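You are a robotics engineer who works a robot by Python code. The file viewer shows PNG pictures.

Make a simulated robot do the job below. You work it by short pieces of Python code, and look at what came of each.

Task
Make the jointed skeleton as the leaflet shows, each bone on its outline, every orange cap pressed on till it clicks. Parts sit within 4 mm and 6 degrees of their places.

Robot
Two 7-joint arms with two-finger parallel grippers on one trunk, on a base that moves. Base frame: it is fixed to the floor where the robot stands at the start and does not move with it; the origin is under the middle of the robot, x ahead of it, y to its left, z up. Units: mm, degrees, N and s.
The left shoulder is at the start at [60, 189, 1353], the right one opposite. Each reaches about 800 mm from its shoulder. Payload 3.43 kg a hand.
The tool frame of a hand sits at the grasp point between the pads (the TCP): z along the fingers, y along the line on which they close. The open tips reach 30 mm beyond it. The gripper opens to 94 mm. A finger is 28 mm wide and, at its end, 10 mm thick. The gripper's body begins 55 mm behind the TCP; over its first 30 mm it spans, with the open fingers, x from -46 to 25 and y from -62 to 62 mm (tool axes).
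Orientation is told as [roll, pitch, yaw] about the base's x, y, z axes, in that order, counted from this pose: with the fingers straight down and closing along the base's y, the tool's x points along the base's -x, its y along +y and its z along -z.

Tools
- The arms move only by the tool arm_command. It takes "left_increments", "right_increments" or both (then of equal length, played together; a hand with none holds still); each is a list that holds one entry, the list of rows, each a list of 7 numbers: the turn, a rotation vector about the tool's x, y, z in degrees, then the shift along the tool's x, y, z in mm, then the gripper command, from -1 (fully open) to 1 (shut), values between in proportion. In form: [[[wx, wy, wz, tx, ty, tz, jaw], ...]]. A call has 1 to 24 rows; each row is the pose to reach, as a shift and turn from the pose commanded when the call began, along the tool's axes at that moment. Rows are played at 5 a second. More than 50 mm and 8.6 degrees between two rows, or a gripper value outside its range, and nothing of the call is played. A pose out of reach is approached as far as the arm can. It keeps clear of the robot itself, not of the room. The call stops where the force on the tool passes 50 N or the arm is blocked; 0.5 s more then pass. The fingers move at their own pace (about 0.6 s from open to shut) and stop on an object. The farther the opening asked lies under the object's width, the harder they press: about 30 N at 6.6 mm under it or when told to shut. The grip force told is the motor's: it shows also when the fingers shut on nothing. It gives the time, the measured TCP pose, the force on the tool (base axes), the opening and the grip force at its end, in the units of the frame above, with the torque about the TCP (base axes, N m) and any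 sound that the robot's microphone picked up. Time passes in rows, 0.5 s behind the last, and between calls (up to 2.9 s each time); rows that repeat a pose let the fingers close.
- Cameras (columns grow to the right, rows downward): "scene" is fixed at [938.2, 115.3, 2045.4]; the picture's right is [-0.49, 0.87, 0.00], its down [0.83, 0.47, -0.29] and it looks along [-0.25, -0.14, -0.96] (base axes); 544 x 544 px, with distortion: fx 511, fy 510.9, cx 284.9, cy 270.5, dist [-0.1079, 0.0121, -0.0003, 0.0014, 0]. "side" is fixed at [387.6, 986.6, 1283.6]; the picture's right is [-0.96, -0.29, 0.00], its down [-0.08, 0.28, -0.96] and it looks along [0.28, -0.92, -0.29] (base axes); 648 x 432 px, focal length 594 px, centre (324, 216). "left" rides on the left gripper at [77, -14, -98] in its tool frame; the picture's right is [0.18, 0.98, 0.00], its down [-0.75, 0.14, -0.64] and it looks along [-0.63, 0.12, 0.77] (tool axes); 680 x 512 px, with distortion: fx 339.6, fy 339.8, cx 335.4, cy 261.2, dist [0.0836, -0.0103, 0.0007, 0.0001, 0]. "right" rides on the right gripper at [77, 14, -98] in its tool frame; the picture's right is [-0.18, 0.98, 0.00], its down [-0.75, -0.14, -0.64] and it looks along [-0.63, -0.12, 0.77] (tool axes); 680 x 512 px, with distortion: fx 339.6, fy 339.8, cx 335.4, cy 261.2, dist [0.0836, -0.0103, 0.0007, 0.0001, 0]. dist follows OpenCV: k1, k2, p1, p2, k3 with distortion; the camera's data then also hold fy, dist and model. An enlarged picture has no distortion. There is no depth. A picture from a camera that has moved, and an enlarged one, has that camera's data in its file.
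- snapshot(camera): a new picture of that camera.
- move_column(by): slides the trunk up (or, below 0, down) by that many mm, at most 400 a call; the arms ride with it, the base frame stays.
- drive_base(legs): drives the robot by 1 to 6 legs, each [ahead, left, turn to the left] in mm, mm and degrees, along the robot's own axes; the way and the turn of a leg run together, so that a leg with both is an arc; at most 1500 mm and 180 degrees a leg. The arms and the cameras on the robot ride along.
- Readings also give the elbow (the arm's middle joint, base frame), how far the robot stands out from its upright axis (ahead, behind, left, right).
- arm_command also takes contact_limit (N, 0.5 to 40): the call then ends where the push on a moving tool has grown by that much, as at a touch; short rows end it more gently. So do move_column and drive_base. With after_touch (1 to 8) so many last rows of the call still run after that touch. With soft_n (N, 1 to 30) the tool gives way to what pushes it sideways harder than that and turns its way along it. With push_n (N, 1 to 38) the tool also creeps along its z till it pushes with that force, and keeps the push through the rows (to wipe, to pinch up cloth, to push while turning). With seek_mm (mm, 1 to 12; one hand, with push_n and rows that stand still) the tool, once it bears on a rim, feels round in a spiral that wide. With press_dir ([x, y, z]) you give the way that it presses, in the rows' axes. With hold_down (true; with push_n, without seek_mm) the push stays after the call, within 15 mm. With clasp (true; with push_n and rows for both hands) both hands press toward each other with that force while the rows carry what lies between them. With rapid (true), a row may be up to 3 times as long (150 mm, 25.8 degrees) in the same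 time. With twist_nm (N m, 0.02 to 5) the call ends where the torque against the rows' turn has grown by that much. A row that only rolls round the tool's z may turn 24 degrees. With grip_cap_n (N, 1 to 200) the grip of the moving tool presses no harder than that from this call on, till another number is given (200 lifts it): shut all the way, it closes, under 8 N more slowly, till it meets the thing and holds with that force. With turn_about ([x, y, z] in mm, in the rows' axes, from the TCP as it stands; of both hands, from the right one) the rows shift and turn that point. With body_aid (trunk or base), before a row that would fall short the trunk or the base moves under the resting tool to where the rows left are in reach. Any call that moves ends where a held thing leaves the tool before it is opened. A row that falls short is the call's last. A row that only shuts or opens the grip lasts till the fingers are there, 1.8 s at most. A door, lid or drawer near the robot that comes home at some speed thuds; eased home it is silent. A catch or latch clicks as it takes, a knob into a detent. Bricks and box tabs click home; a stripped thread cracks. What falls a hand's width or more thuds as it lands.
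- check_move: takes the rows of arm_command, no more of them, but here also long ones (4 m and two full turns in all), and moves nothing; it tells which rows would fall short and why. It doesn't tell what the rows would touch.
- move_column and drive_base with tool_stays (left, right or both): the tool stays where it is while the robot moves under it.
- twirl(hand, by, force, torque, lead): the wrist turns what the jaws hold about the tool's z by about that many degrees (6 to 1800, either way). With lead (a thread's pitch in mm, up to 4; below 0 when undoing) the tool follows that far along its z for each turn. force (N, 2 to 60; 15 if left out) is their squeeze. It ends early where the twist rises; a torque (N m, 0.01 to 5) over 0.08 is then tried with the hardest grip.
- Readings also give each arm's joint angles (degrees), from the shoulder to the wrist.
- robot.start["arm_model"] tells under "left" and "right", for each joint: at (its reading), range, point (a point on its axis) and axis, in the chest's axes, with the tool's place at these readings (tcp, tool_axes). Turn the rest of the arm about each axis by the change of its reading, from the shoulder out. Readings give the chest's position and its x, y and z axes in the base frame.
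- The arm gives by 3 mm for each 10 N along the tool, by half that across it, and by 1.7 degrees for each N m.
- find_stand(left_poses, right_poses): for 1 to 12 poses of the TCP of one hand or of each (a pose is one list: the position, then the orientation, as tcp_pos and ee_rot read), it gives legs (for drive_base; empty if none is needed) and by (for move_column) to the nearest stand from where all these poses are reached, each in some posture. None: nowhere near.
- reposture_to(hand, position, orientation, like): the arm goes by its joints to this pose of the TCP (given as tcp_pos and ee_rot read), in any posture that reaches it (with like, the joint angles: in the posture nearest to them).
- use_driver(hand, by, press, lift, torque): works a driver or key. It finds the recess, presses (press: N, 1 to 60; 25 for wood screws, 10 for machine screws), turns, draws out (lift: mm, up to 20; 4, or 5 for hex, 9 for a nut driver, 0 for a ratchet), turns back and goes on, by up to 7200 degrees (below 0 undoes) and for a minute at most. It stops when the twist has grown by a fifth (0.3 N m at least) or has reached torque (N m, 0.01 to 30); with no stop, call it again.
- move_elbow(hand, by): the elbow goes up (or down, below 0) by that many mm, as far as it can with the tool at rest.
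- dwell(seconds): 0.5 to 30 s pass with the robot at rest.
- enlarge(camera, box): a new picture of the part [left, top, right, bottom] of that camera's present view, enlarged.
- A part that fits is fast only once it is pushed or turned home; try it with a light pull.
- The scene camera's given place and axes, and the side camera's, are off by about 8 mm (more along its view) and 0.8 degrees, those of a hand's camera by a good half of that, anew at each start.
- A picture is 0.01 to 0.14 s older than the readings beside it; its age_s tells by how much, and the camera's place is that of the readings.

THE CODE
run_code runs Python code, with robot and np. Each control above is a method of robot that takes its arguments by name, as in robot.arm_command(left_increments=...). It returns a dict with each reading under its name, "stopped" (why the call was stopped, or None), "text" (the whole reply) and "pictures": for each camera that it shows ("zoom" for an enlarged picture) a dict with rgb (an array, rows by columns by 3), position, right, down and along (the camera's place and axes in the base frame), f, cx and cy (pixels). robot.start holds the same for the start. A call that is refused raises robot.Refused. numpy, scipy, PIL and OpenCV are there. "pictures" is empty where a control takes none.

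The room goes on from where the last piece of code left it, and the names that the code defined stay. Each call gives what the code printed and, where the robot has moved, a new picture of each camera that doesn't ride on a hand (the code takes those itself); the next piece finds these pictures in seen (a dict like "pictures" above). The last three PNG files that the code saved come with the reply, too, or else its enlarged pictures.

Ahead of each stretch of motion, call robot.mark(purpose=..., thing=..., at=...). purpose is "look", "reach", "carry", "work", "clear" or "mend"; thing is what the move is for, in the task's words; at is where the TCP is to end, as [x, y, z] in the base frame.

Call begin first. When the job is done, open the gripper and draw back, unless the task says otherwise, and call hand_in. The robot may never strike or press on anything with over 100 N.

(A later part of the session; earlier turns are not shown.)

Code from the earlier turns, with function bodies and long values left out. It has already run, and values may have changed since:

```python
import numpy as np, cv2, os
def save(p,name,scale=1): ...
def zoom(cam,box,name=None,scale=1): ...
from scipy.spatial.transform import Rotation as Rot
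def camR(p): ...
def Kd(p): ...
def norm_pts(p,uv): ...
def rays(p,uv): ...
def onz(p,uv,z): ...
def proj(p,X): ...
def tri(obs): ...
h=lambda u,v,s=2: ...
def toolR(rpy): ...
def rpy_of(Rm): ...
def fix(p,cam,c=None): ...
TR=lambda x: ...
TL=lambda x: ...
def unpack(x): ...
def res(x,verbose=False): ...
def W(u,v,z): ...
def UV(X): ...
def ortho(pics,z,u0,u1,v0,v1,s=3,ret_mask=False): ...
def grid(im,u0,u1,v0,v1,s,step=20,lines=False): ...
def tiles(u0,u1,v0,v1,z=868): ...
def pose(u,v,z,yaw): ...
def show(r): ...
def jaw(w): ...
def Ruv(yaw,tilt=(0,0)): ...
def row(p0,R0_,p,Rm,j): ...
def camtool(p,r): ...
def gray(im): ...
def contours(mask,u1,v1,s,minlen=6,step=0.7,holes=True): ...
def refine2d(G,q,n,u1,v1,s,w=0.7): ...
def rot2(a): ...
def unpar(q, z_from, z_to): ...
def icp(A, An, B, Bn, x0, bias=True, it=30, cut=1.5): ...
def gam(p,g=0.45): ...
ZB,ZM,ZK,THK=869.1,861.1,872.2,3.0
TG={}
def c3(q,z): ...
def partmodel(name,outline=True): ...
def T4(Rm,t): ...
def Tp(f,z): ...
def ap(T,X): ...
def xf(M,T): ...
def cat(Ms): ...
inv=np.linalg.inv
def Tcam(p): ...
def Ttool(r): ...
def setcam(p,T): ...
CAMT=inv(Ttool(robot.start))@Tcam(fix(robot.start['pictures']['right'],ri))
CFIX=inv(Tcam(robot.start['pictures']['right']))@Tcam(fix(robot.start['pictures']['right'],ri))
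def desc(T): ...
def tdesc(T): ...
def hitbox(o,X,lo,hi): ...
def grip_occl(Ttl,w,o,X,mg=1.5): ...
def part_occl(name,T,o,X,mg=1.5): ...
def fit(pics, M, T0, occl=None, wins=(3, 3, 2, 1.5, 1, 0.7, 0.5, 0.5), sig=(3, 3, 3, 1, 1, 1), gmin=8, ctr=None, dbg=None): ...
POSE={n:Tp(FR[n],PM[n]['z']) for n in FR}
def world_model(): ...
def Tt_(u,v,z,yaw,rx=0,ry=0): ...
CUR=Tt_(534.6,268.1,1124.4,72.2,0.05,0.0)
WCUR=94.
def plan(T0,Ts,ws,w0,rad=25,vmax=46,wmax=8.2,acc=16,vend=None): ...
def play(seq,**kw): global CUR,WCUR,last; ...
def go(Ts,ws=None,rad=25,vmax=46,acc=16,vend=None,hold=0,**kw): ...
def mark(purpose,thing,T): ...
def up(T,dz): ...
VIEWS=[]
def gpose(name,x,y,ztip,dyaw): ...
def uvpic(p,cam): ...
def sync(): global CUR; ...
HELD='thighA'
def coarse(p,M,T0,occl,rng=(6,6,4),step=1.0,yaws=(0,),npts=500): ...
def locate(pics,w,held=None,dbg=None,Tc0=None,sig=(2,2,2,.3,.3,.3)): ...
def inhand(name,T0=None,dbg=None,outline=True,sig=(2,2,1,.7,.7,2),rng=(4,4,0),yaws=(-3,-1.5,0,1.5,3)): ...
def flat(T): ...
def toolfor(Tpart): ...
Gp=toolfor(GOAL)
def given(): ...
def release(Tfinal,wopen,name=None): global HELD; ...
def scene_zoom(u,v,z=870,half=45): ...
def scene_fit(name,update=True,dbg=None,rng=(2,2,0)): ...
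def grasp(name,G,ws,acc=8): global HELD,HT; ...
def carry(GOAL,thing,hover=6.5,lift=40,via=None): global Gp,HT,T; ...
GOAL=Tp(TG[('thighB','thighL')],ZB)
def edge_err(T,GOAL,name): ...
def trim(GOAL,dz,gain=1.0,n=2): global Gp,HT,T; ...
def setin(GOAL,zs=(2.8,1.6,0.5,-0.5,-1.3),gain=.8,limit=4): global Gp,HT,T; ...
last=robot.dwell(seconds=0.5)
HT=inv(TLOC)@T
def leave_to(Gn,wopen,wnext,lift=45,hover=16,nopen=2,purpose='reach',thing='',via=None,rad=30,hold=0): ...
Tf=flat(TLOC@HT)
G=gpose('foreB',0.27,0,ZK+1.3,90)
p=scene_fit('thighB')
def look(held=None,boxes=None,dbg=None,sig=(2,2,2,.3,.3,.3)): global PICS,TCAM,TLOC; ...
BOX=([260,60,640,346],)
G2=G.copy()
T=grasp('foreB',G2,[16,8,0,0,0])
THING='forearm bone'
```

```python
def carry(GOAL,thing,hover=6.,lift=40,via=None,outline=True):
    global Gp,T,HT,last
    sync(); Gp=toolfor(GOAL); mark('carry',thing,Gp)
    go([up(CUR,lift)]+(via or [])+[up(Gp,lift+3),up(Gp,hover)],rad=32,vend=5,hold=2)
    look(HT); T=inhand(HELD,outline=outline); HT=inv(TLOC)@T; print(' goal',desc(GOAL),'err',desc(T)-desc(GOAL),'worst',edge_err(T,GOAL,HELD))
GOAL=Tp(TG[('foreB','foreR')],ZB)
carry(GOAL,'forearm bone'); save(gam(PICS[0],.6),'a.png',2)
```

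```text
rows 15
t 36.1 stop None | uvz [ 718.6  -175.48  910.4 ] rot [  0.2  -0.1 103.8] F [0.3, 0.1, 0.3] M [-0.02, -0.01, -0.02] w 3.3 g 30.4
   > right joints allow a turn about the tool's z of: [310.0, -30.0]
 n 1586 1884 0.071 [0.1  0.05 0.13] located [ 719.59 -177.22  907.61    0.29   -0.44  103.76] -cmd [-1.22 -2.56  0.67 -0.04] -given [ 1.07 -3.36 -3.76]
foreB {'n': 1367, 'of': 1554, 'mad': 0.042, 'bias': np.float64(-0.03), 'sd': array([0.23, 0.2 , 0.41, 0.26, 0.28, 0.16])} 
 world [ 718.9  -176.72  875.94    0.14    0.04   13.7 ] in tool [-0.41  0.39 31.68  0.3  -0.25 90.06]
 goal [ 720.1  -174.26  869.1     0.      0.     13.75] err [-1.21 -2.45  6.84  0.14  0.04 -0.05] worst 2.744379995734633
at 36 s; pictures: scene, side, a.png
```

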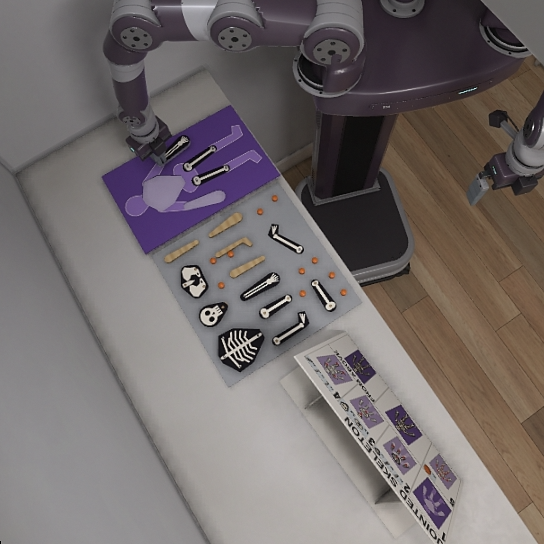

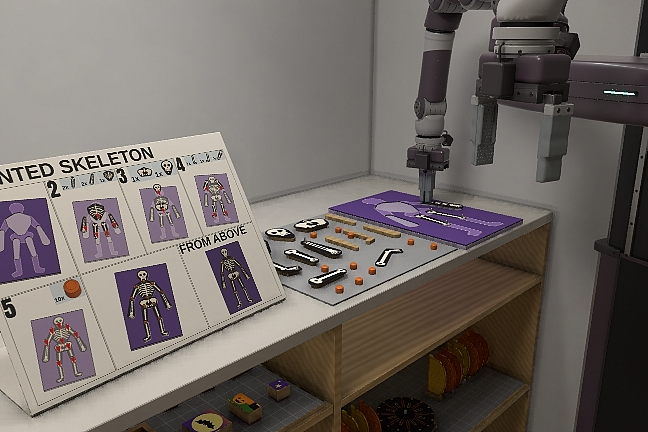

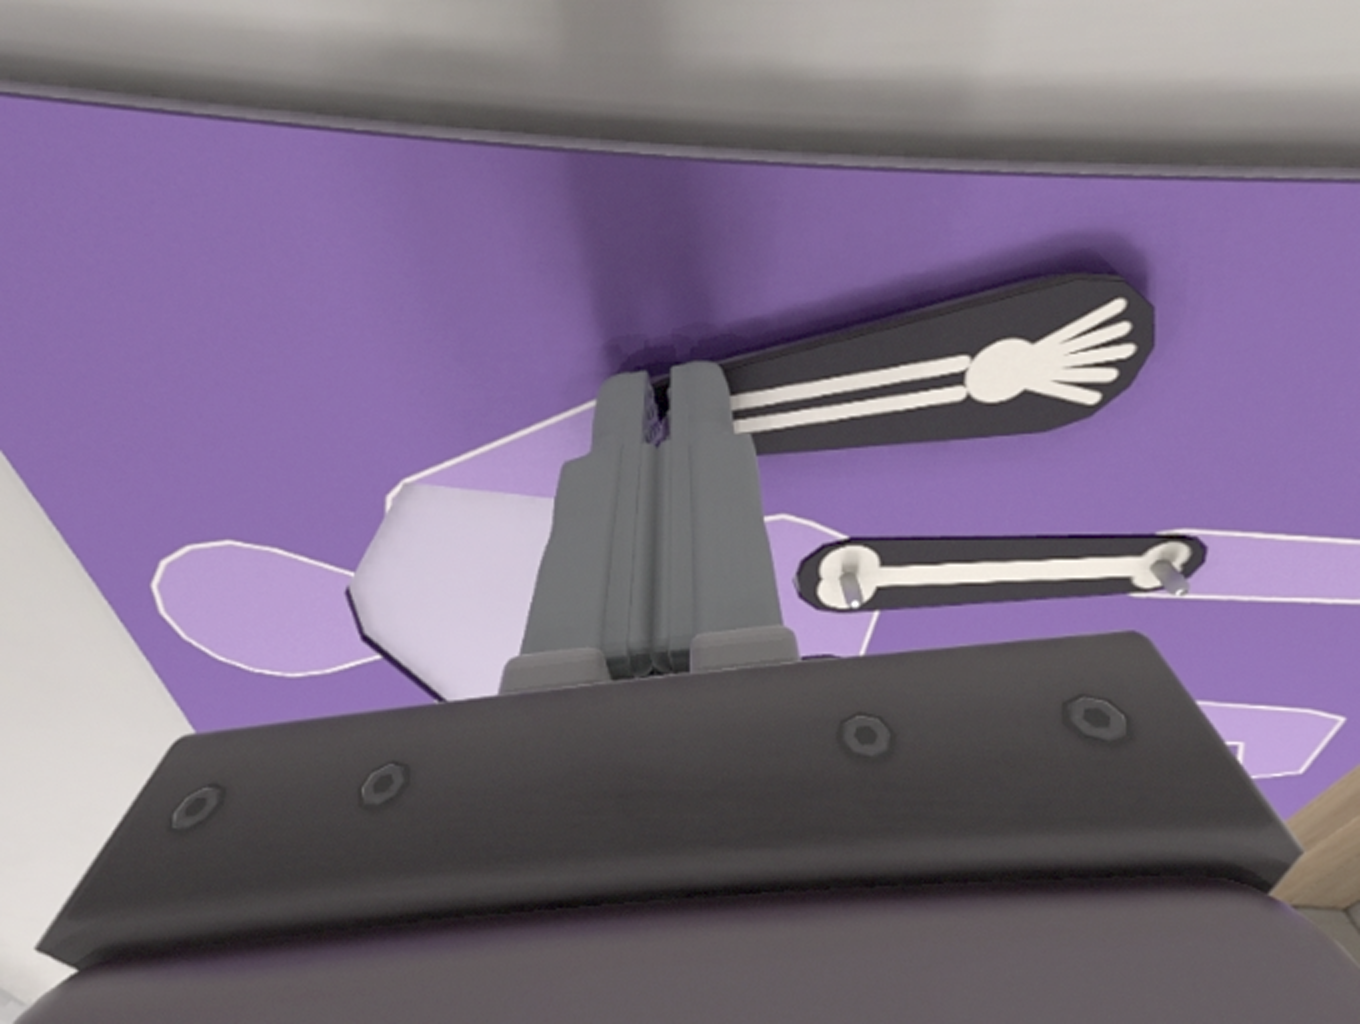

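```python
def scene_held():
    M=partmodel(HELD,False); T0=TLOC@HT; c=ap(T0,M['Q']).mean(0); p=scene_zoom(*c)
    oc=lambda o,X:grip_occl(TLOC,last['right_gripper_width'],o,X,3)
    Ts,info=fit([p],M,T0,oc,wins=(1.5,1,.7,.5,.5),sig=(2,2,.001,.001,.001,2),gmin=25)
    print(' scene sees',desc(Ts)[[0,1,5]],'diff',(desc(Ts)-desc(T0))[[0,1,5]],info['n'],info['of']); return p
scene_held()
trim(GOAL,4.2,gain=.85); p=scene_held(); save(gam(p,.7),'a.png',1.5)
```

```text
scene sees [ 718.84 -176.9    13.69] diff [-0.06 -0.18 -0.01] 346 346
t 36.9 stop None | uvz [ 718.79 -174.36  907.2 ] rot [  0.2   0.  103.6] F [0.1, 0.0, -0.6] M [0.03, -0.04, -0.01] w 3.3 g 29.5
   > right joints allow a turn about the tool's z of: [310.0, -40.0]
 n 1569 1866 0.069 [0.09 0.05 0.12] located [ 720.   -174.19  904.36    0.28   -0.45  103.79] -cmd [-0.61  0.94 -0.61 -0.02] -given [ 1.28 -2.19 -4.07]
foreB {'n': 1536, 'of': 1554, 'mad': 0.04, 'bias': np.float64(-0.03), 'sd': array([0.22, 0.19, 0.38, 0.26, 0.27, 0.16])} 
 world [ 719.35 -173.73  872.76    0.12    0.03   13.72] in tool [-0.36  0.37 31.61  0.33 -0.25 90.07]
 err [-0.76  0.54  3.66  0.12  0.03 -0.04] worst 0.9798728195962086
 scene sees [ 719.24 -173.64   13.75] diff [-0.1   0.09  0.03] 346 346
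at 37 s; pictures: scene, side, a.png
```

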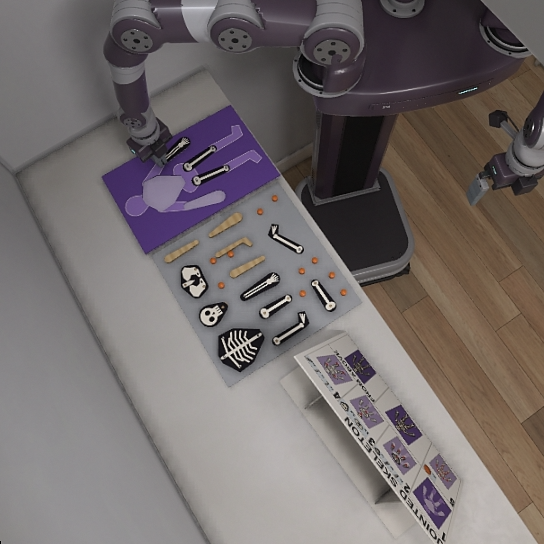

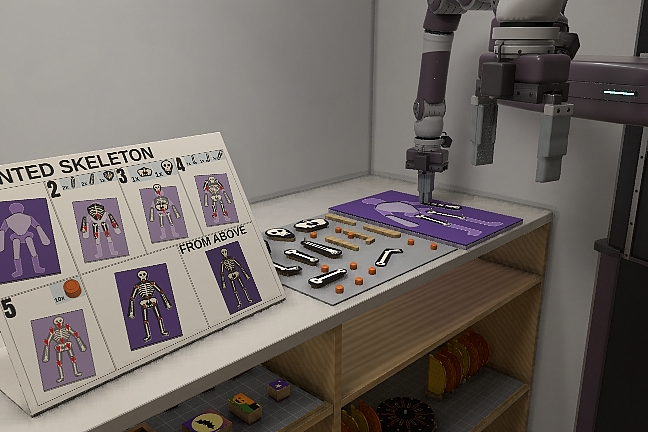

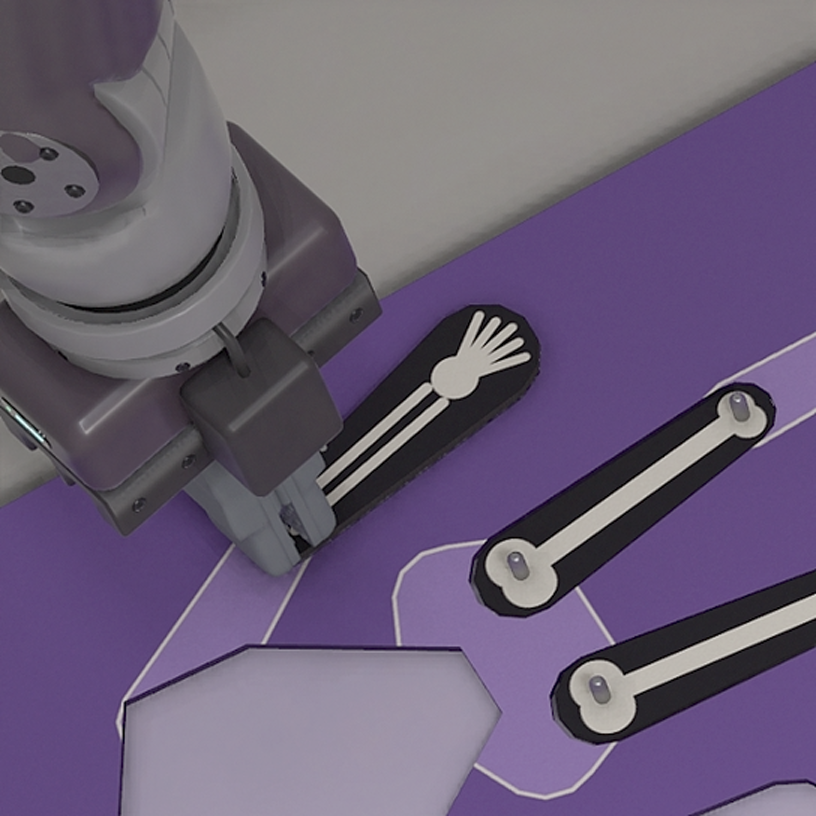

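```python
def setin(GOAL,zs=(2.8,1.6,0.5,-0.5,-1.3),gain=.9,limit=3,bias=(0,0),first=.1):
    global Gp,T,HT
    sync(); Gp=toolfor(GOAL); Gp[:2,3]=CUR[:2,3]+gain*(Gp[:2,3]-CUR[:2,3])+bias; z0=CUR[2,3]-Gp[2,3]
    zs=[z0-first]+[z for z in zs if z<z0-.4]
    play([(up(Gp,z),WCUR) for z in zs],contact_limit=limit)
    look(HT); T=inhand(HELD,outline=False,rng=(1.4,1.4,0),yaws=(-1,0,1)); print(' err',desc(T)-desc(GOAL),'rigid',(desc(TLOC@HT)-desc(GOAL)),'worst',edge_err(T,GOAL,HELD))
setin(GOAL,zs=(3.1,2.2,1.2,0.2,-0.6,-1.3),bias=(.25,0)); save(gam(PICS[1],.6),'a.png',1.5)
```

```text
t 39.0 stop stopped in row 7 (right hand): the force on the tool changed by as much as was asked; the commanded pose now lies on the row's line, as far along as the tool got | uvz [ 718.94 -173.14  904.3 ] rot [  0.2   0.  103.6] F [-0.9, -0.2, 0.1] M [-0.02, -0.06, -0.01] w 3.3 g 29.6
   > right joints allow a turn about the tool's z of: [310.0, -30.0]
   > stopped in row 7 (right hand): the force on the tool changed by as much as was asked; the commanded pose now lies on the row's line, as far along as the tool got
 n 1366 1646 0.064 [0.09 0.05 0.13] located [ 720.47 -174.93  900.83    0.31   -0.43  103.77] -cmd [-0.47 -0.25  1.43 -0.05] -given [ 1.78 -2.83 -3.49]
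foreB {'n': 1014, 'of': 1016, 'mad': 0.039, 'bias': np.float64(-0.03), 'sd': array([0.29, 0.26, 0.53, 0.35, 0.37, 0.21])} 
 world [ 719.75 -174.46  869.17    0.13    0.05   13.67] in tool [-0.4   0.42 31.66  0.29 -0.26 90.1 ]
 err [-0.36 -0.2   0.07  0.13  0.05 -0.08] rigid [-0.3  -0.22  0.13  0.1   0.06 -0.05] worst 0.4187789802257179
at 39 s; pictures: scene, side, a.png
```

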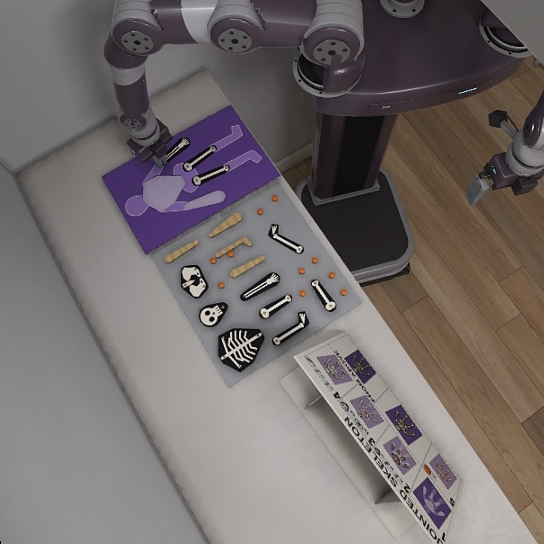

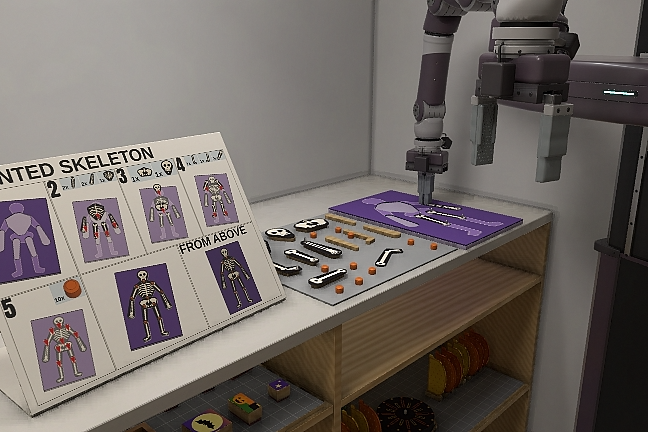

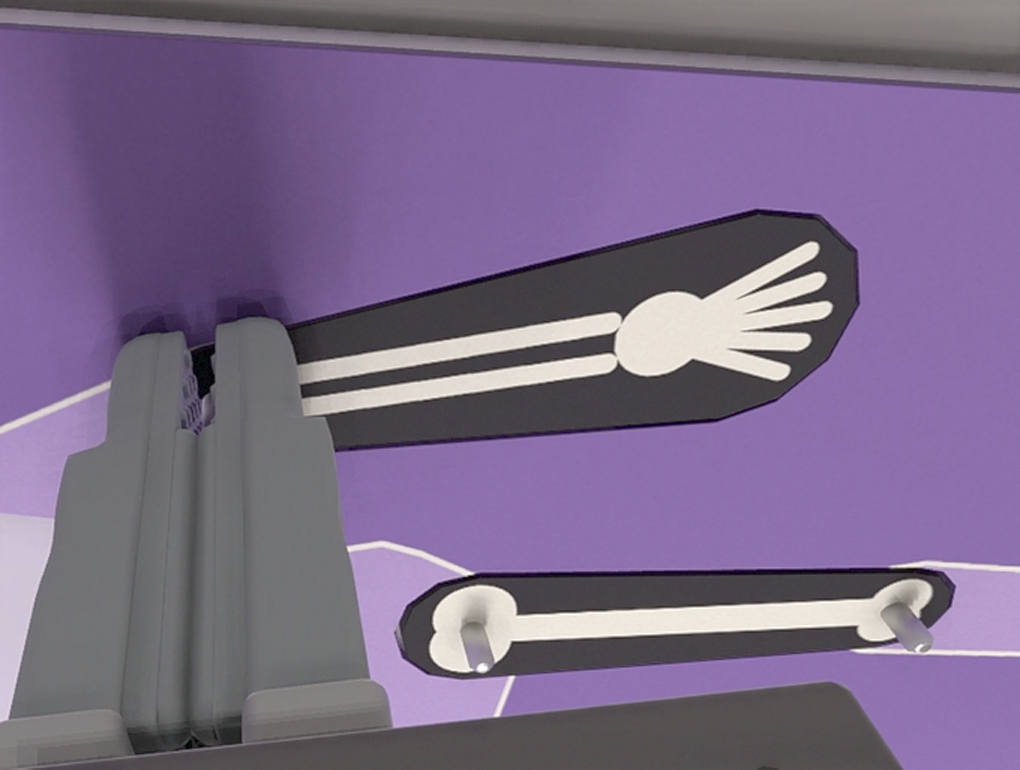

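```python
sync(); Tf=flat(T); Tf[2,3]=ZB; release(Tf,26)
G=gpose('foreA',0.38,0,ZK+1.3,90)
leave_to(G,26,26,thing='forearm bone',hover=14,lift=40)
look(); p=scene_fit('foreB'); save(p,'b.png',1.5)
if np.linalg.norm(TLOC[:2,3]-G[:2,3])<4:
    T=grasp('foreA',G,[16,8,0,0,0]); save(PICS[1],'a.png',1.5)
```

```text
rows 17
t 43.8 stop None | uvz [722.65 250.14 920.5 ] rot [-0.2  0.2 90.2] F [-0.1, 0.4, -1.1] M [0.02, -0.01, 0.01] w 25.4 g 0.0
   > right joints allow a turn about the tool's z of: [230.0, -110.0]
 n 1920 1927 0.044 [0.08 0.04 0.04] located [725.02 251.08 918.05  -0.03  -0.14  90.36] -cmd [3.14 3.28 0.55 0.34] -given [ 1.31 -0.34 -3.44]
scene foreB [ 719.59 -174.46  869.1     0.     -0.     13.66] was [ 719.75 -174.46  869.1     0.      0.     13.67] 617 617 0.028
at 44 s; pictures: scene, side, b.png
```

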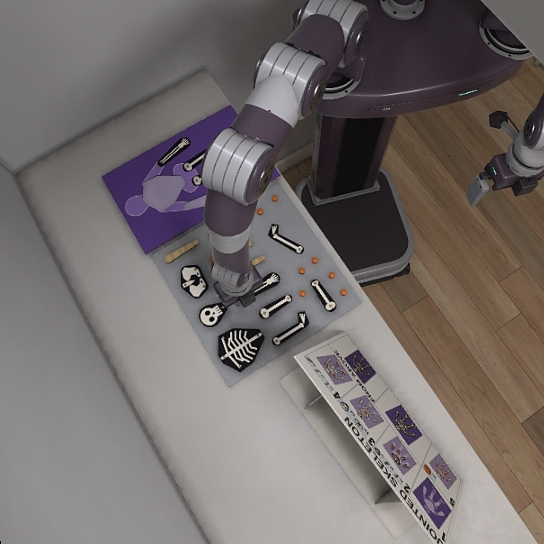

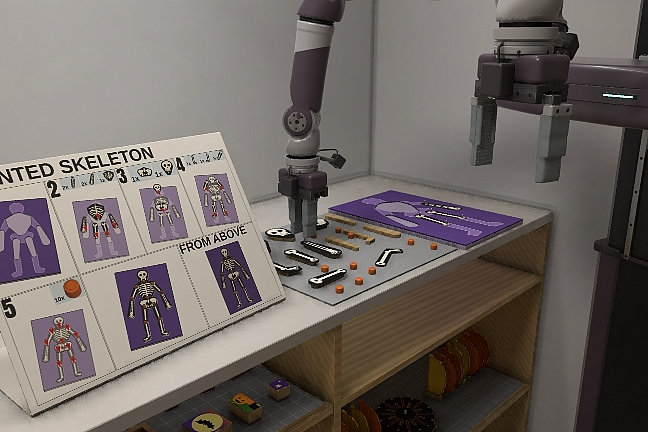

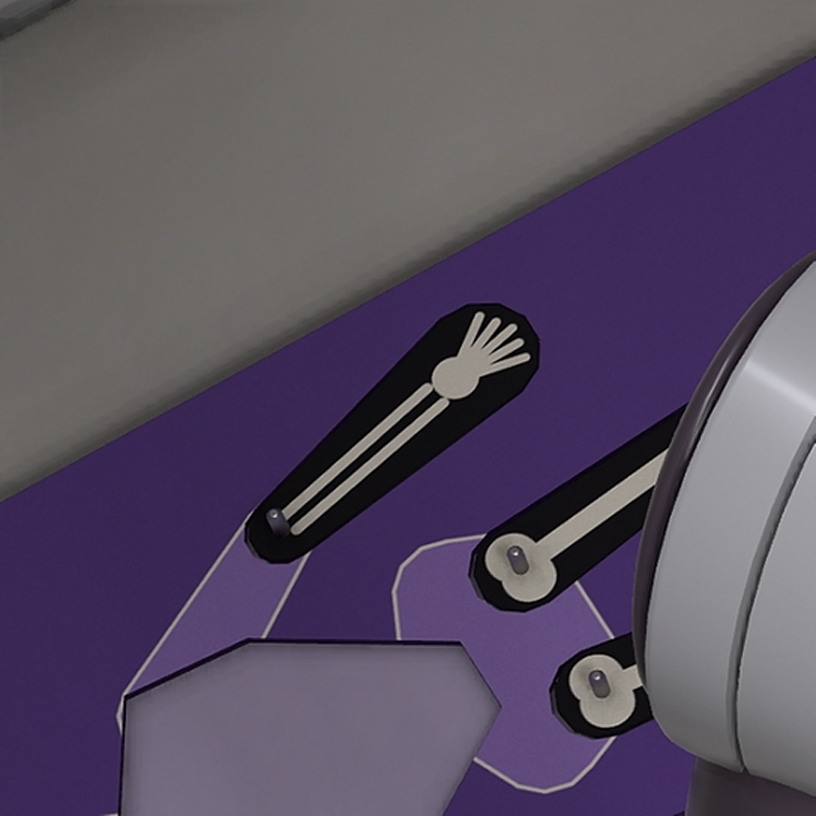

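```python
Cn=T4(Rot.from_euler('z',-.25,degrees=True).as_matrix(),[0,0,0])@CAMT
CFIX=CFIX@inv(CAMT)@Cn; CAMT=Cn; TLOC=TCAM@inv(CAMT); print(tdesc(TLOC))
OFF=np.array([1,-1.5,-3.3])
def row(p0,R0_,p,Rm,j):
    return [float(a) for a in np.r_[np.degrees(Rot.from_matrix(R0_.T@Rm).as_rotvec()),R0_.T@(p-p0)/1.003,j]]
G2=G.copy(); G2[1,3]+=.8
T=grasp('foreA',G2,[16,8,0,0,0]); save(PICS[1],'a.png',1.5)
```

```text
[725.02 251.08 918.05  -0.03  -0.14  90.11]
t 46.3 stop None | uvz [719.42 247.07 904.9 ] rot [-0.1 -0.1 89.7] F [-1.3, 0.4, 0.1] M [-0.02, 0.0, 0.01] w 3.6 g 29.8
   > right joints allow a turn about the tool's z of: [230.0, -110.0]
 n 909 918 0.051 [0.12 0.09 0.08] located [721.32 247.78 902.07  -0.01  -0.31  89.55] -cmd [-0.56 -0.82 -1.43 -0.48] -given [ 1.67 -0.6  -2.83]
foreA {'n': 1370, 'of': 1552, 'mad': 0.039, 'bias': np.float64(-0.03), 'sd': array([0.17, 0.22, 0.35, 0.25, 0.24, 0.15])} 
 world [720.84 247.55 872.2    0.03   0.04  -0.48] in tool [ 0.39  0.49 29.87  0.28  0.05 90.03]
at 46 s; pictures: scene, side, a.png
```

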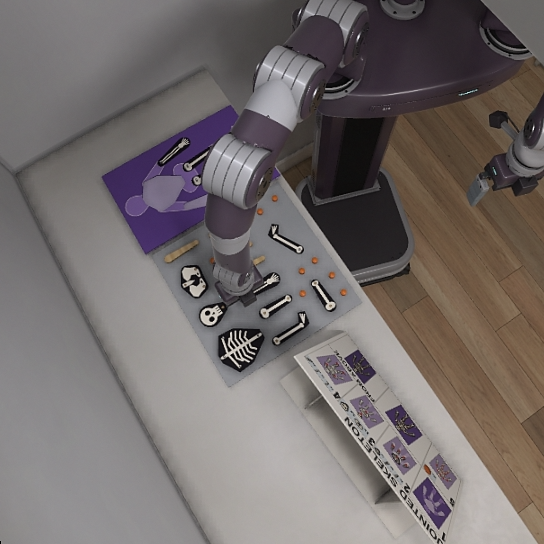

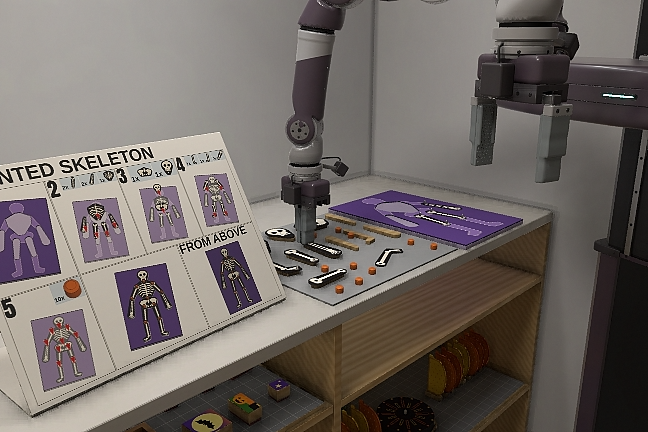

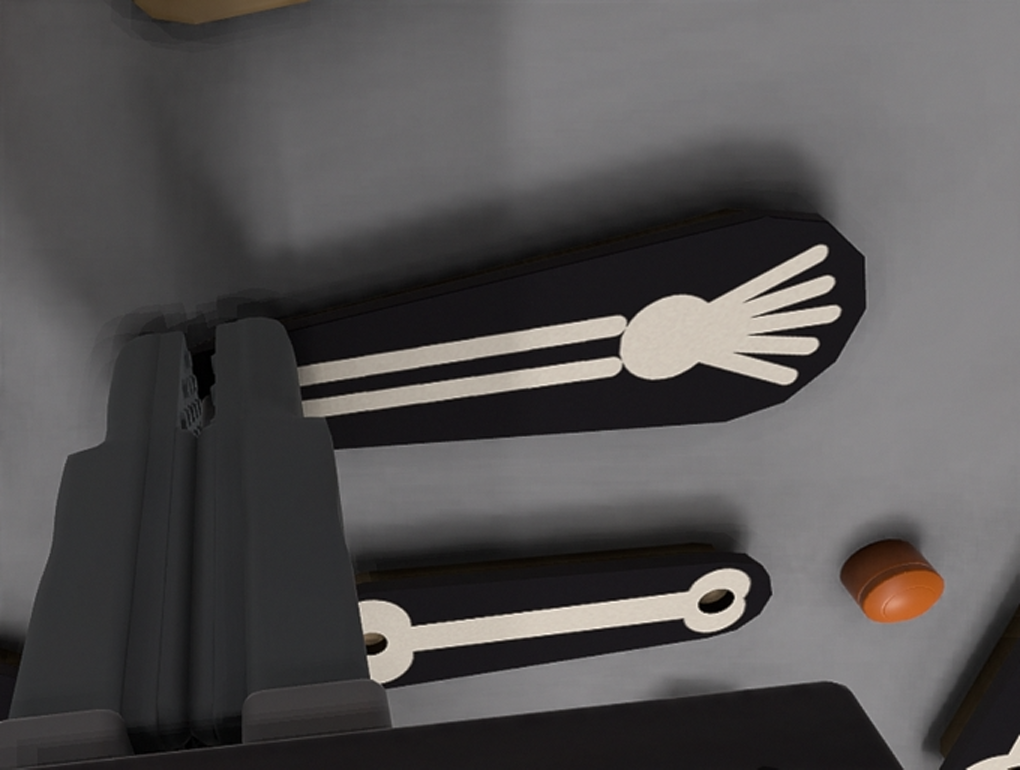

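```python
def trim(GOAL,dz,gain=1.0,bias=(0,0),hold=1,outline=True):
    global Gp,T,HT
    sync(); Gp=toolfor(GOAL); a=tdesc(CUR); b=tdesc(up(Gp,dz)); b[[0,1,5]]=a[[0,1,5]]+gain*(b-a)[[0,1,5]]; b[:2]+=bias
    seq=[]
    for f in [.6,1]+[1]*hold:
        c=a+f*(b-a); seq.append((Tt_(c[0],c[1],c[2],c[5],c[3],c[4]),WCUR))
    play(seq); look(HT); T=inhand(HELD,outline=outline); HT=inv(TLOC)@T; print(' err',desc(T)-desc(GOAL),'worst',edge_err(T,GOAL,HELD))
GOAL=Tp(TG[('foreA','foreL')],ZB)
carry(GOAL,'forearm bone',hover=7)
trim(GOAL,4.5,bias=(0,-.8 if desc(T)[1]<desc(GOAL)[1]-.8 else 0)); scene_held(); save(gam(PICS[0],.6),'a.png',2)
```

```text
rows 15
t 50.0 stop None | uvz [720.   -29.88 909.3 ] rot [ 0.  -0.1 76.7] F [-0.1, -0.3, 0.1] M [-0.03, 0.01, 0.0] w 3.6 g 30.2
   > right joints allow a turn about the tool's z of: [360.0, -240.0]
 n 865 942 0.05 [0.07 0.11 0.17] located [722.26 -30.78 906.57   0.02  -0.34  76.54] -cmd [ 1.65 -1.46  0.6   0.14] -given [ 2.84 -2.71 -2.02]
foreA {'n': 1450, 'of': 1552, 'mad': 0.04, 'bias': np.float64(-0.03), 'sd': array([0.12, 0.25, 0.37, 0.28, 0.25, 0.16])} 
 world [721.73 -30.85 876.65   0.13   0.05 -13.47] in tool [ 0.37  0.49 29.92  0.2   0.03 90.02]
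 goal [720.08 -29.42 869.1    0.     0.   -13.62] err [ 1.65 -1.42  7.55  0.13  0.05  0.15] worst 2.3219068043081705
t 50.6 stop None | uvz [718.36 -28.71 907.8 ] rot [ 0.  -0.1 76.7] F [0.4, 0.1, 0.9] M [0.01, 0.01, 0.02] w 3.6 g 30.3
   > right joints allow a turn about the tool's z of: [360.0, -240.0]
 n 849 923 0.05 [0.07 0.11 0.17] located [720.24 -30.13 904.02   0.07  -0.41  76.56] -cmd [-0.37  0.03  0.5   0.16] -given [ 0.66 -3.57 -4.14]
foreA {'n': 1485, 'of': 1552, 'mad': 0.04, 'bias': np.float64(-0.03), 'sd': array([0.12, 0.25, 0.36, 0.27, 0.24, 0.15])} 
 world [719.69 -30.14 874.08   0.22   0.1  -13.46] in tool [ 0.36  0.5  29.94  0.19  0.03 90.01]
 err [-0.39 -0.71  4.98  0.22  0.1   0.17] worst 1.0879684507033267
 scene sees [719.78 -30.1  -13.52] diff [ 0.09  0.03 -0.06] 236 236
at 51 s; pictures: scene, side, a.png
```

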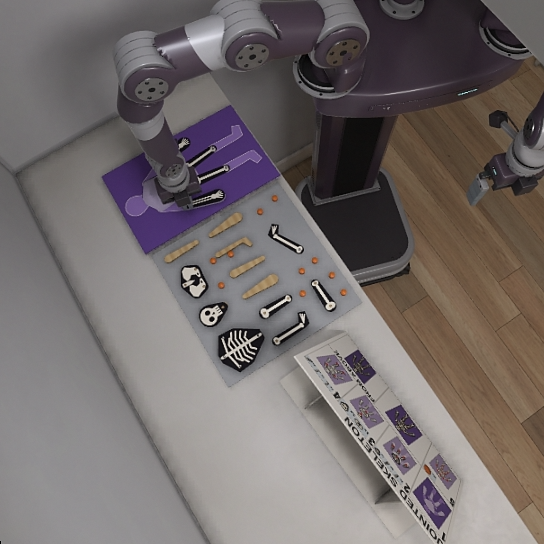

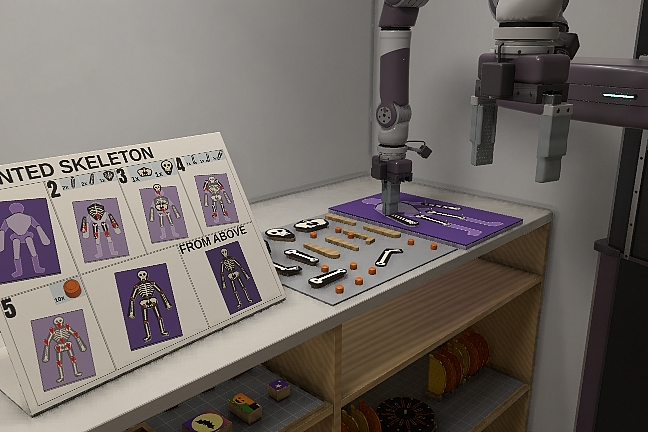

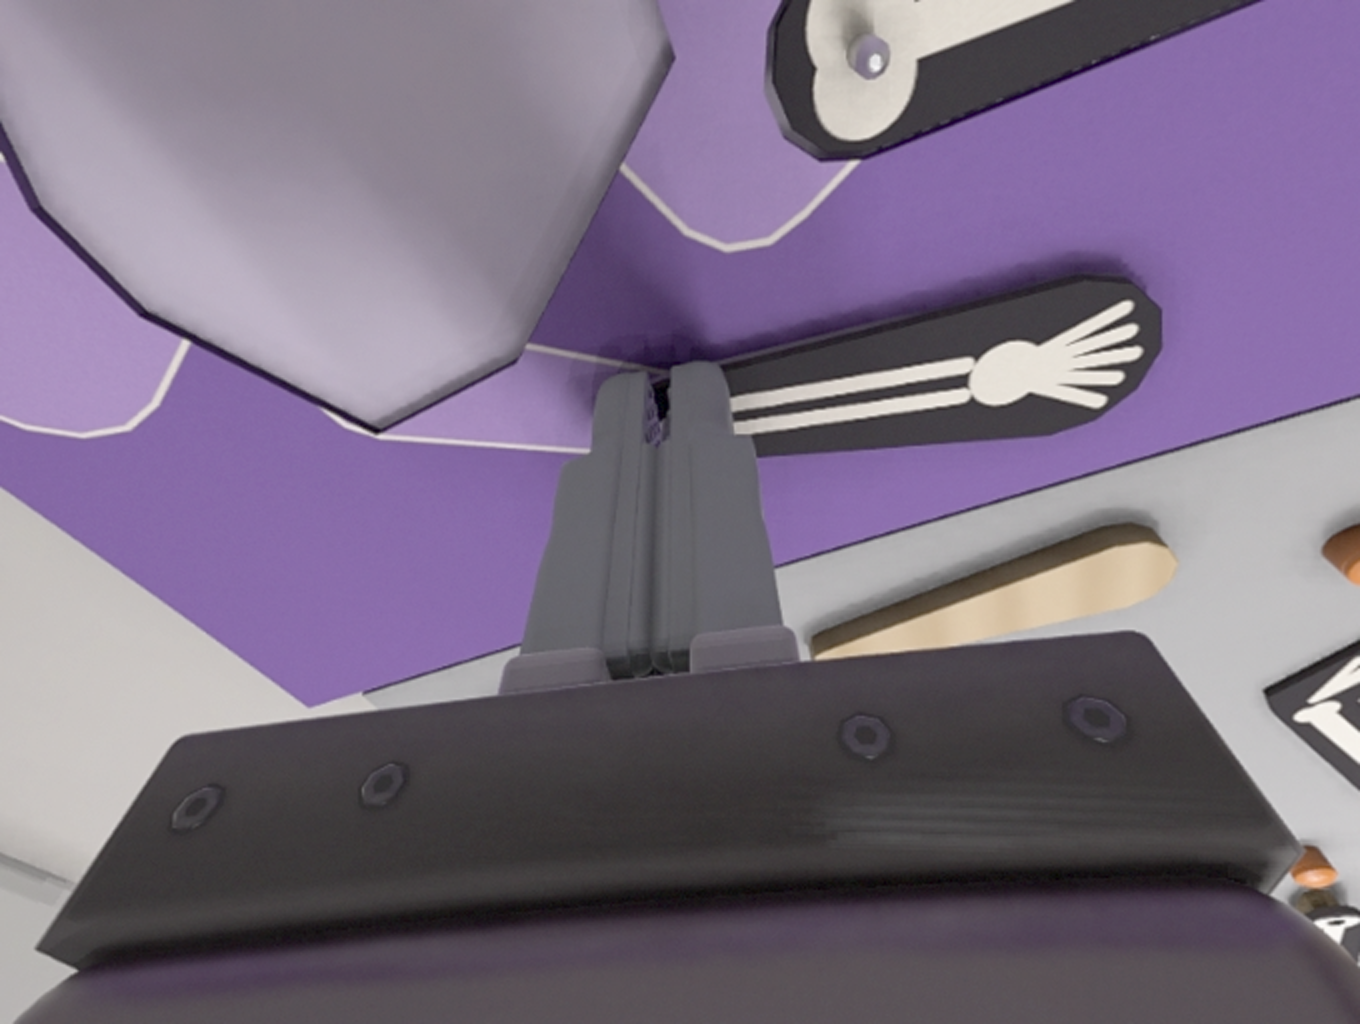

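```python
trim(GOAL,3.8,gain=.85)
if edge_err(T,GOAL,HELD)<1.0: setin(GOAL,zs=(3.1,2.2,1.2,0.2,-0.6,-1.3),gain=.8)
save(gam(PICS[1],.6),'a.png',1.5)
```

```text
t 51.3 stop None | uvz [718.48 -29.78 906.1 ] rot [ 0.  -0.1 76.6] F [0.0, 0.1, 0.2] M [0.01, -0.03, -0.03] w 3.6 g 29.7
   > right joints allow a turn about the tool's z of: [360.0, -240.0]
 n 834 910 0.046 [0.06 0.1  0.16] located [720.34 -29.43 902.11   0.07  -0.32  76.53] -cmd [-0.23  0.09 -0.72  0.12] -given [ 0.97 -1.24 -3.29]
foreA {'n': 1458, 'of': 1552, 'mad': 0.039, 'bias': np.float64(-0.03), 'sd': array([0.12, 0.25, 0.36, 0.27, 0.24, 0.15])} 
 world [719.77 -29.46 872.13   0.13   0.1  -13.47] in tool [ 0.33  0.51 29.98  0.18  0.03 90.01]
 err [-0.31 -0.04  3.03  0.13  0.1   0.15] worst 0.4717632931900149
t 52.8 stop stopped in row 5 (right hand): the force on the tool changed by as much as was asked; the commanded pose now lies on the row's line, as far along as the tool got | uvz [720.32 -28.35 904.5 ] rot [ 0.1 -0.1 76. ] F [-0.3, -0.4, 0.9] M [0.02, 0.01, -0.01] w 3.6 g 30.3
   > right joints allow a turn about the tool's z of: [360.0, -240.0]
   > stopped in row 5 (right hand): the force on the tool changed by as much as was asked; the commanded pose now lies on the row's line, as far along as the tool got
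 n 827 1116 0.049 [0.06 0.1  0.17] located [720.52 -28.77 901.64   0.12  -0.31  76.04] -cmd [-0.07  0.63  3.86 -0.34] -given [ 0.19 -2.3  -2.84]
foreA {'n': 1016, 'of': 1016, 'mad': 0.036, 'bias': np.float64(-0.03), 'sd': array([0.15, 0.36, 0.51, 0.38, 0.34, 0.21])} 
 world [719.86 -28.79 871.69   0.17   0.39 -13.98] in tool [ 0.34  0.56 29.95  0.14  0.27 90.03]
 err [-0.22  0.63  2.59  0.17  0.39 -0.36] rigid [-0.16  0.63  2.56  0.13  0.15 -0.34] worst 1.2303074602046897
at 53 s; pictures: scene, side, a.png
```

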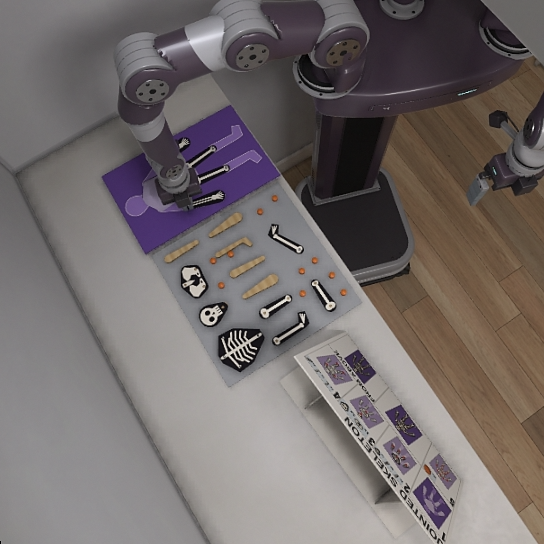

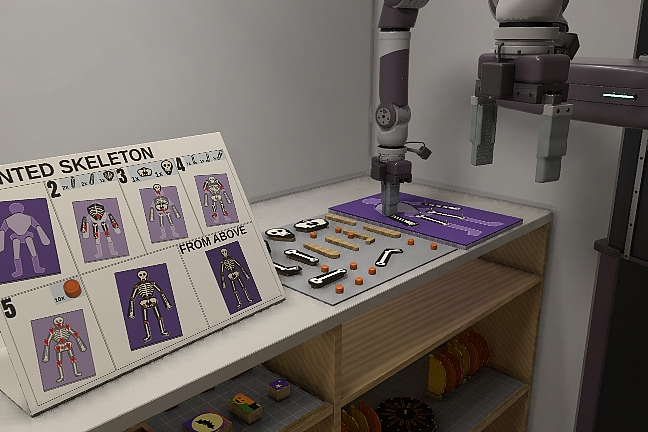

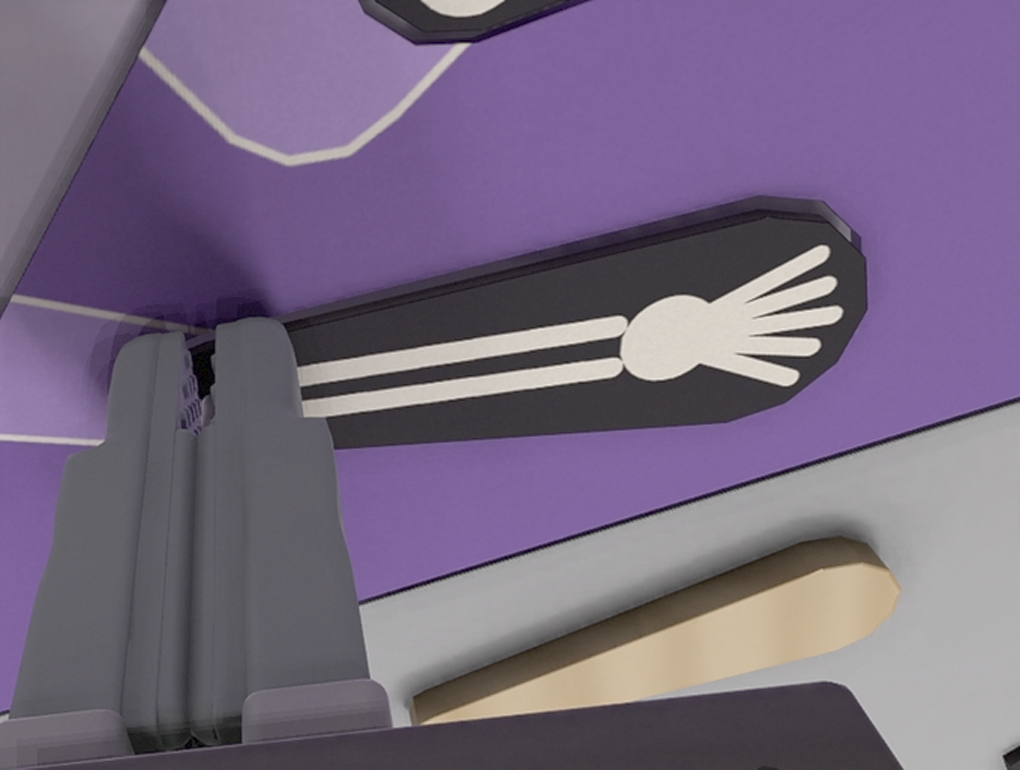

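```python
def nudge(du,dv,zs,limit=3,dyaw=0):
    global T
    sync(); a=tdesc(CUR)
    play([(Tt_(a[0]+du,a[1]+dv,a[2]+z,a[5]+dyaw,a[3],a[4]),WCUR) for z in zs],**({'contact_limit':limit} if limit else {}))
    look(HT); T=inhand(HELD,outline=False,rng=(1.4,1.4,0),yaws=(-1,0,1)); print(' err',desc(T)-desc(GOAL),'rigid',(desc(TLOC@HT)-desc(GOAL)),'worst',edge_err(T,GOAL,HELD))
mark('mend','forearm bone',Gp)
nudge(0.1,-0.8,(0.3,0.2,-0.6,-1.5,-2.4,-3.2,-3.8)); save(gam(PICS[1],.6),'a.png',1.5)
```

```text
t 54.8 stop stopped in row 7 (right hand): the force on the tool changed by as much as was asked; the commanded pose now lies on the row's line, as far along as the tool got | uvz [718.76 -28.61 902.4 ] rot [ 0.1 -0.1 76. ] F [-0.1, 0.1, 1.0] M [0.02, 0.0, 0.01] w 3.6 g 30.2
   > right joints allow a turn about the tool's z of: [360.0, -240.0]
   > stopped in row 7 (right hand): the force on the tool changed by as much as was asked; the commanded pose now lies on the row's line, as far along as the tool got
 n 827 893 0.052 [0.06 0.1  0.16] located [720.53 -30.01 899.04   0.14  -0.39  76.04] -cmd [-0.09 -0.44  1.19  0.  ] -given [ 1.28 -2.6  -2.69]
foreA {'n': 1015, 'of': 1016, 'mad': 0.035, 'bias': np.float64(-0.03), 'sd': array([0.15, 0.36, 0.51, 0.38, 0.33, 0.21])} 
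 world [719.9  -29.96 869.02   0.24   0.31 -13.94] in tool [ 0.31  0.55 30.02  0.15  0.17 89.99]
 err [-0.18 -0.54 -0.08  0.24  0.31 -0.32] rigid [-0.15 -0.57 -0.05  0.2   0.17 -0.34] worst 0.6270979791030266
at 55 s; pictures: scene, side, a.png
```

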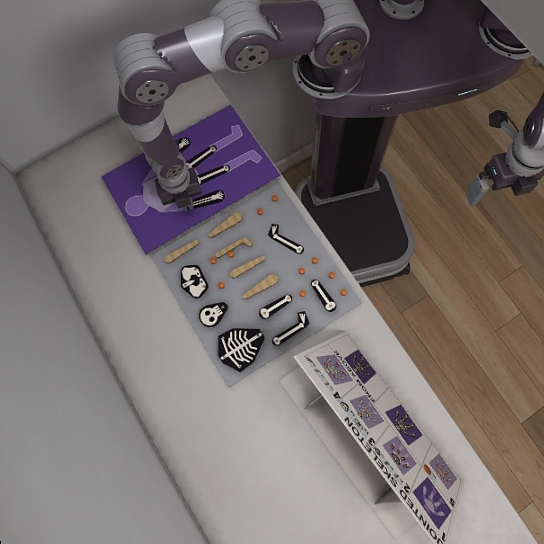

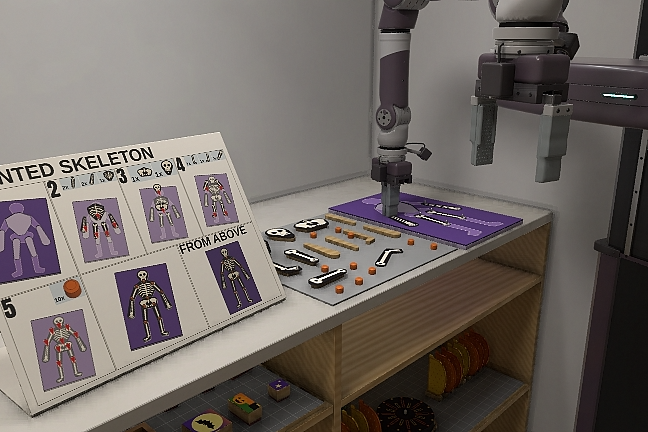

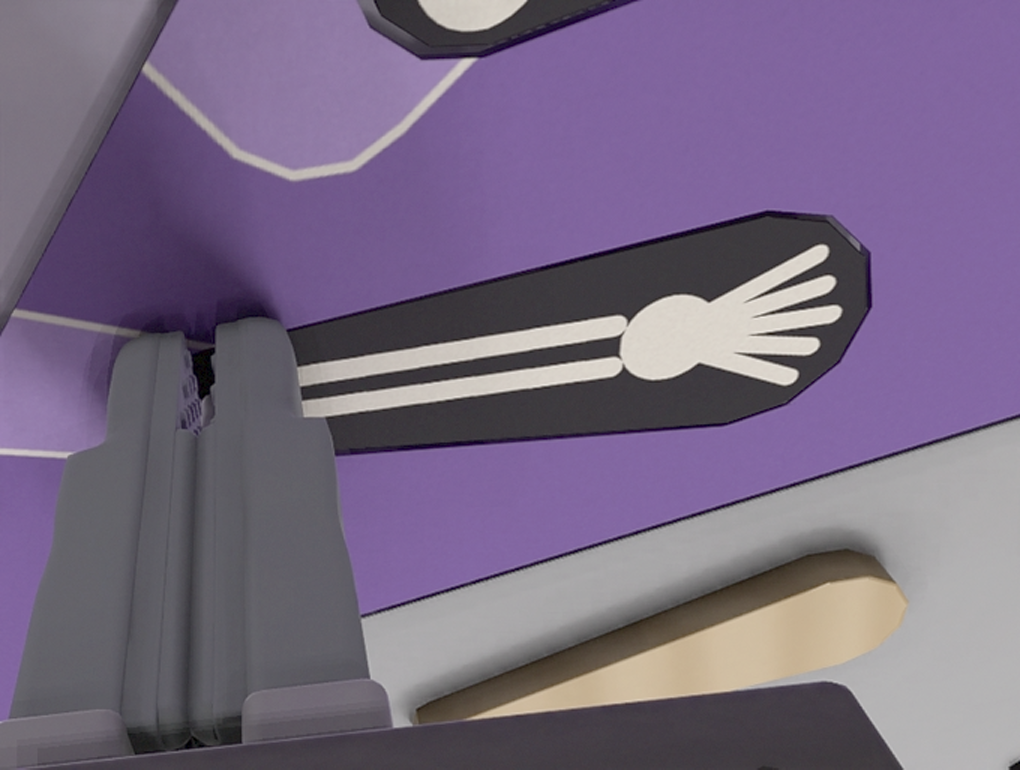

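```python
def leave_to(Gn,wopen,wnext,lift=45,hover=16,nopen=2,purpose='reach',thing='',via=None,rad=30,hold=0,rise=0.8):
    seq=[(up(CUR,rise*(i+1)/nopen),wopen) for i in range(nopen)]
    pts=[up(CUR,lift)]+(via or [])+[up(Gn,lift),up(Gn,hover)]
    ws=[wopen]+[wnext]*(len(pts)-1)
    seq+=plan(seq[-1][0],pts,ws,wopen,rad,46,8.2,14,7); seq+=[seq[-1]]*hold
    mark(purpose,thing,Gn); print('rows',len(seq)); return play(seq)
sync(); Tf=flat(T); Tf[2,3]=ZB; release(Tf,26)
G=gpose('rib',0,0,ZK+2.3,0)
leave_to(G,22,94,thing='ribcage',hover=15,lift=42)
BOX=([130,20,540,328],)
look(dbg='a.png'); p=scene_fit('foreA'); save(p,'b.png',1.5); print(last['right_joint angles'])
```

```text
rows 17
t 59.5 stop None | uvz [809.47 343.54 922.9 ] rot [0.1 0.1 0.5] F [0.2, -0.7, 0.3] M [0.01, 0.0, 0.03] w 91.7 g 0.0
   > right joints allow a turn about the tool's z of: [130.0, -200.0]
 n 3320 3325 0.034 [0.06 0.03 0.08] located [812.88 343.75 919.55   0.11  -0.11   0.4 ] -cmd [ 0.38 -0.29  0.05  0.33] -given [ 1.34  1.34 -3.5 ]
scene foreA [720.02 -29.83 869.1   -0.     0.   -13.96] was [719.9  -29.96 869.1    0.     0.   -13.94] 563 619 0.035
[38.0, 94.2, -8.6, 54.8, 0.2, 39.6, 33.6]
at 59 s; pictures: scene, side, a.png, b.png
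```

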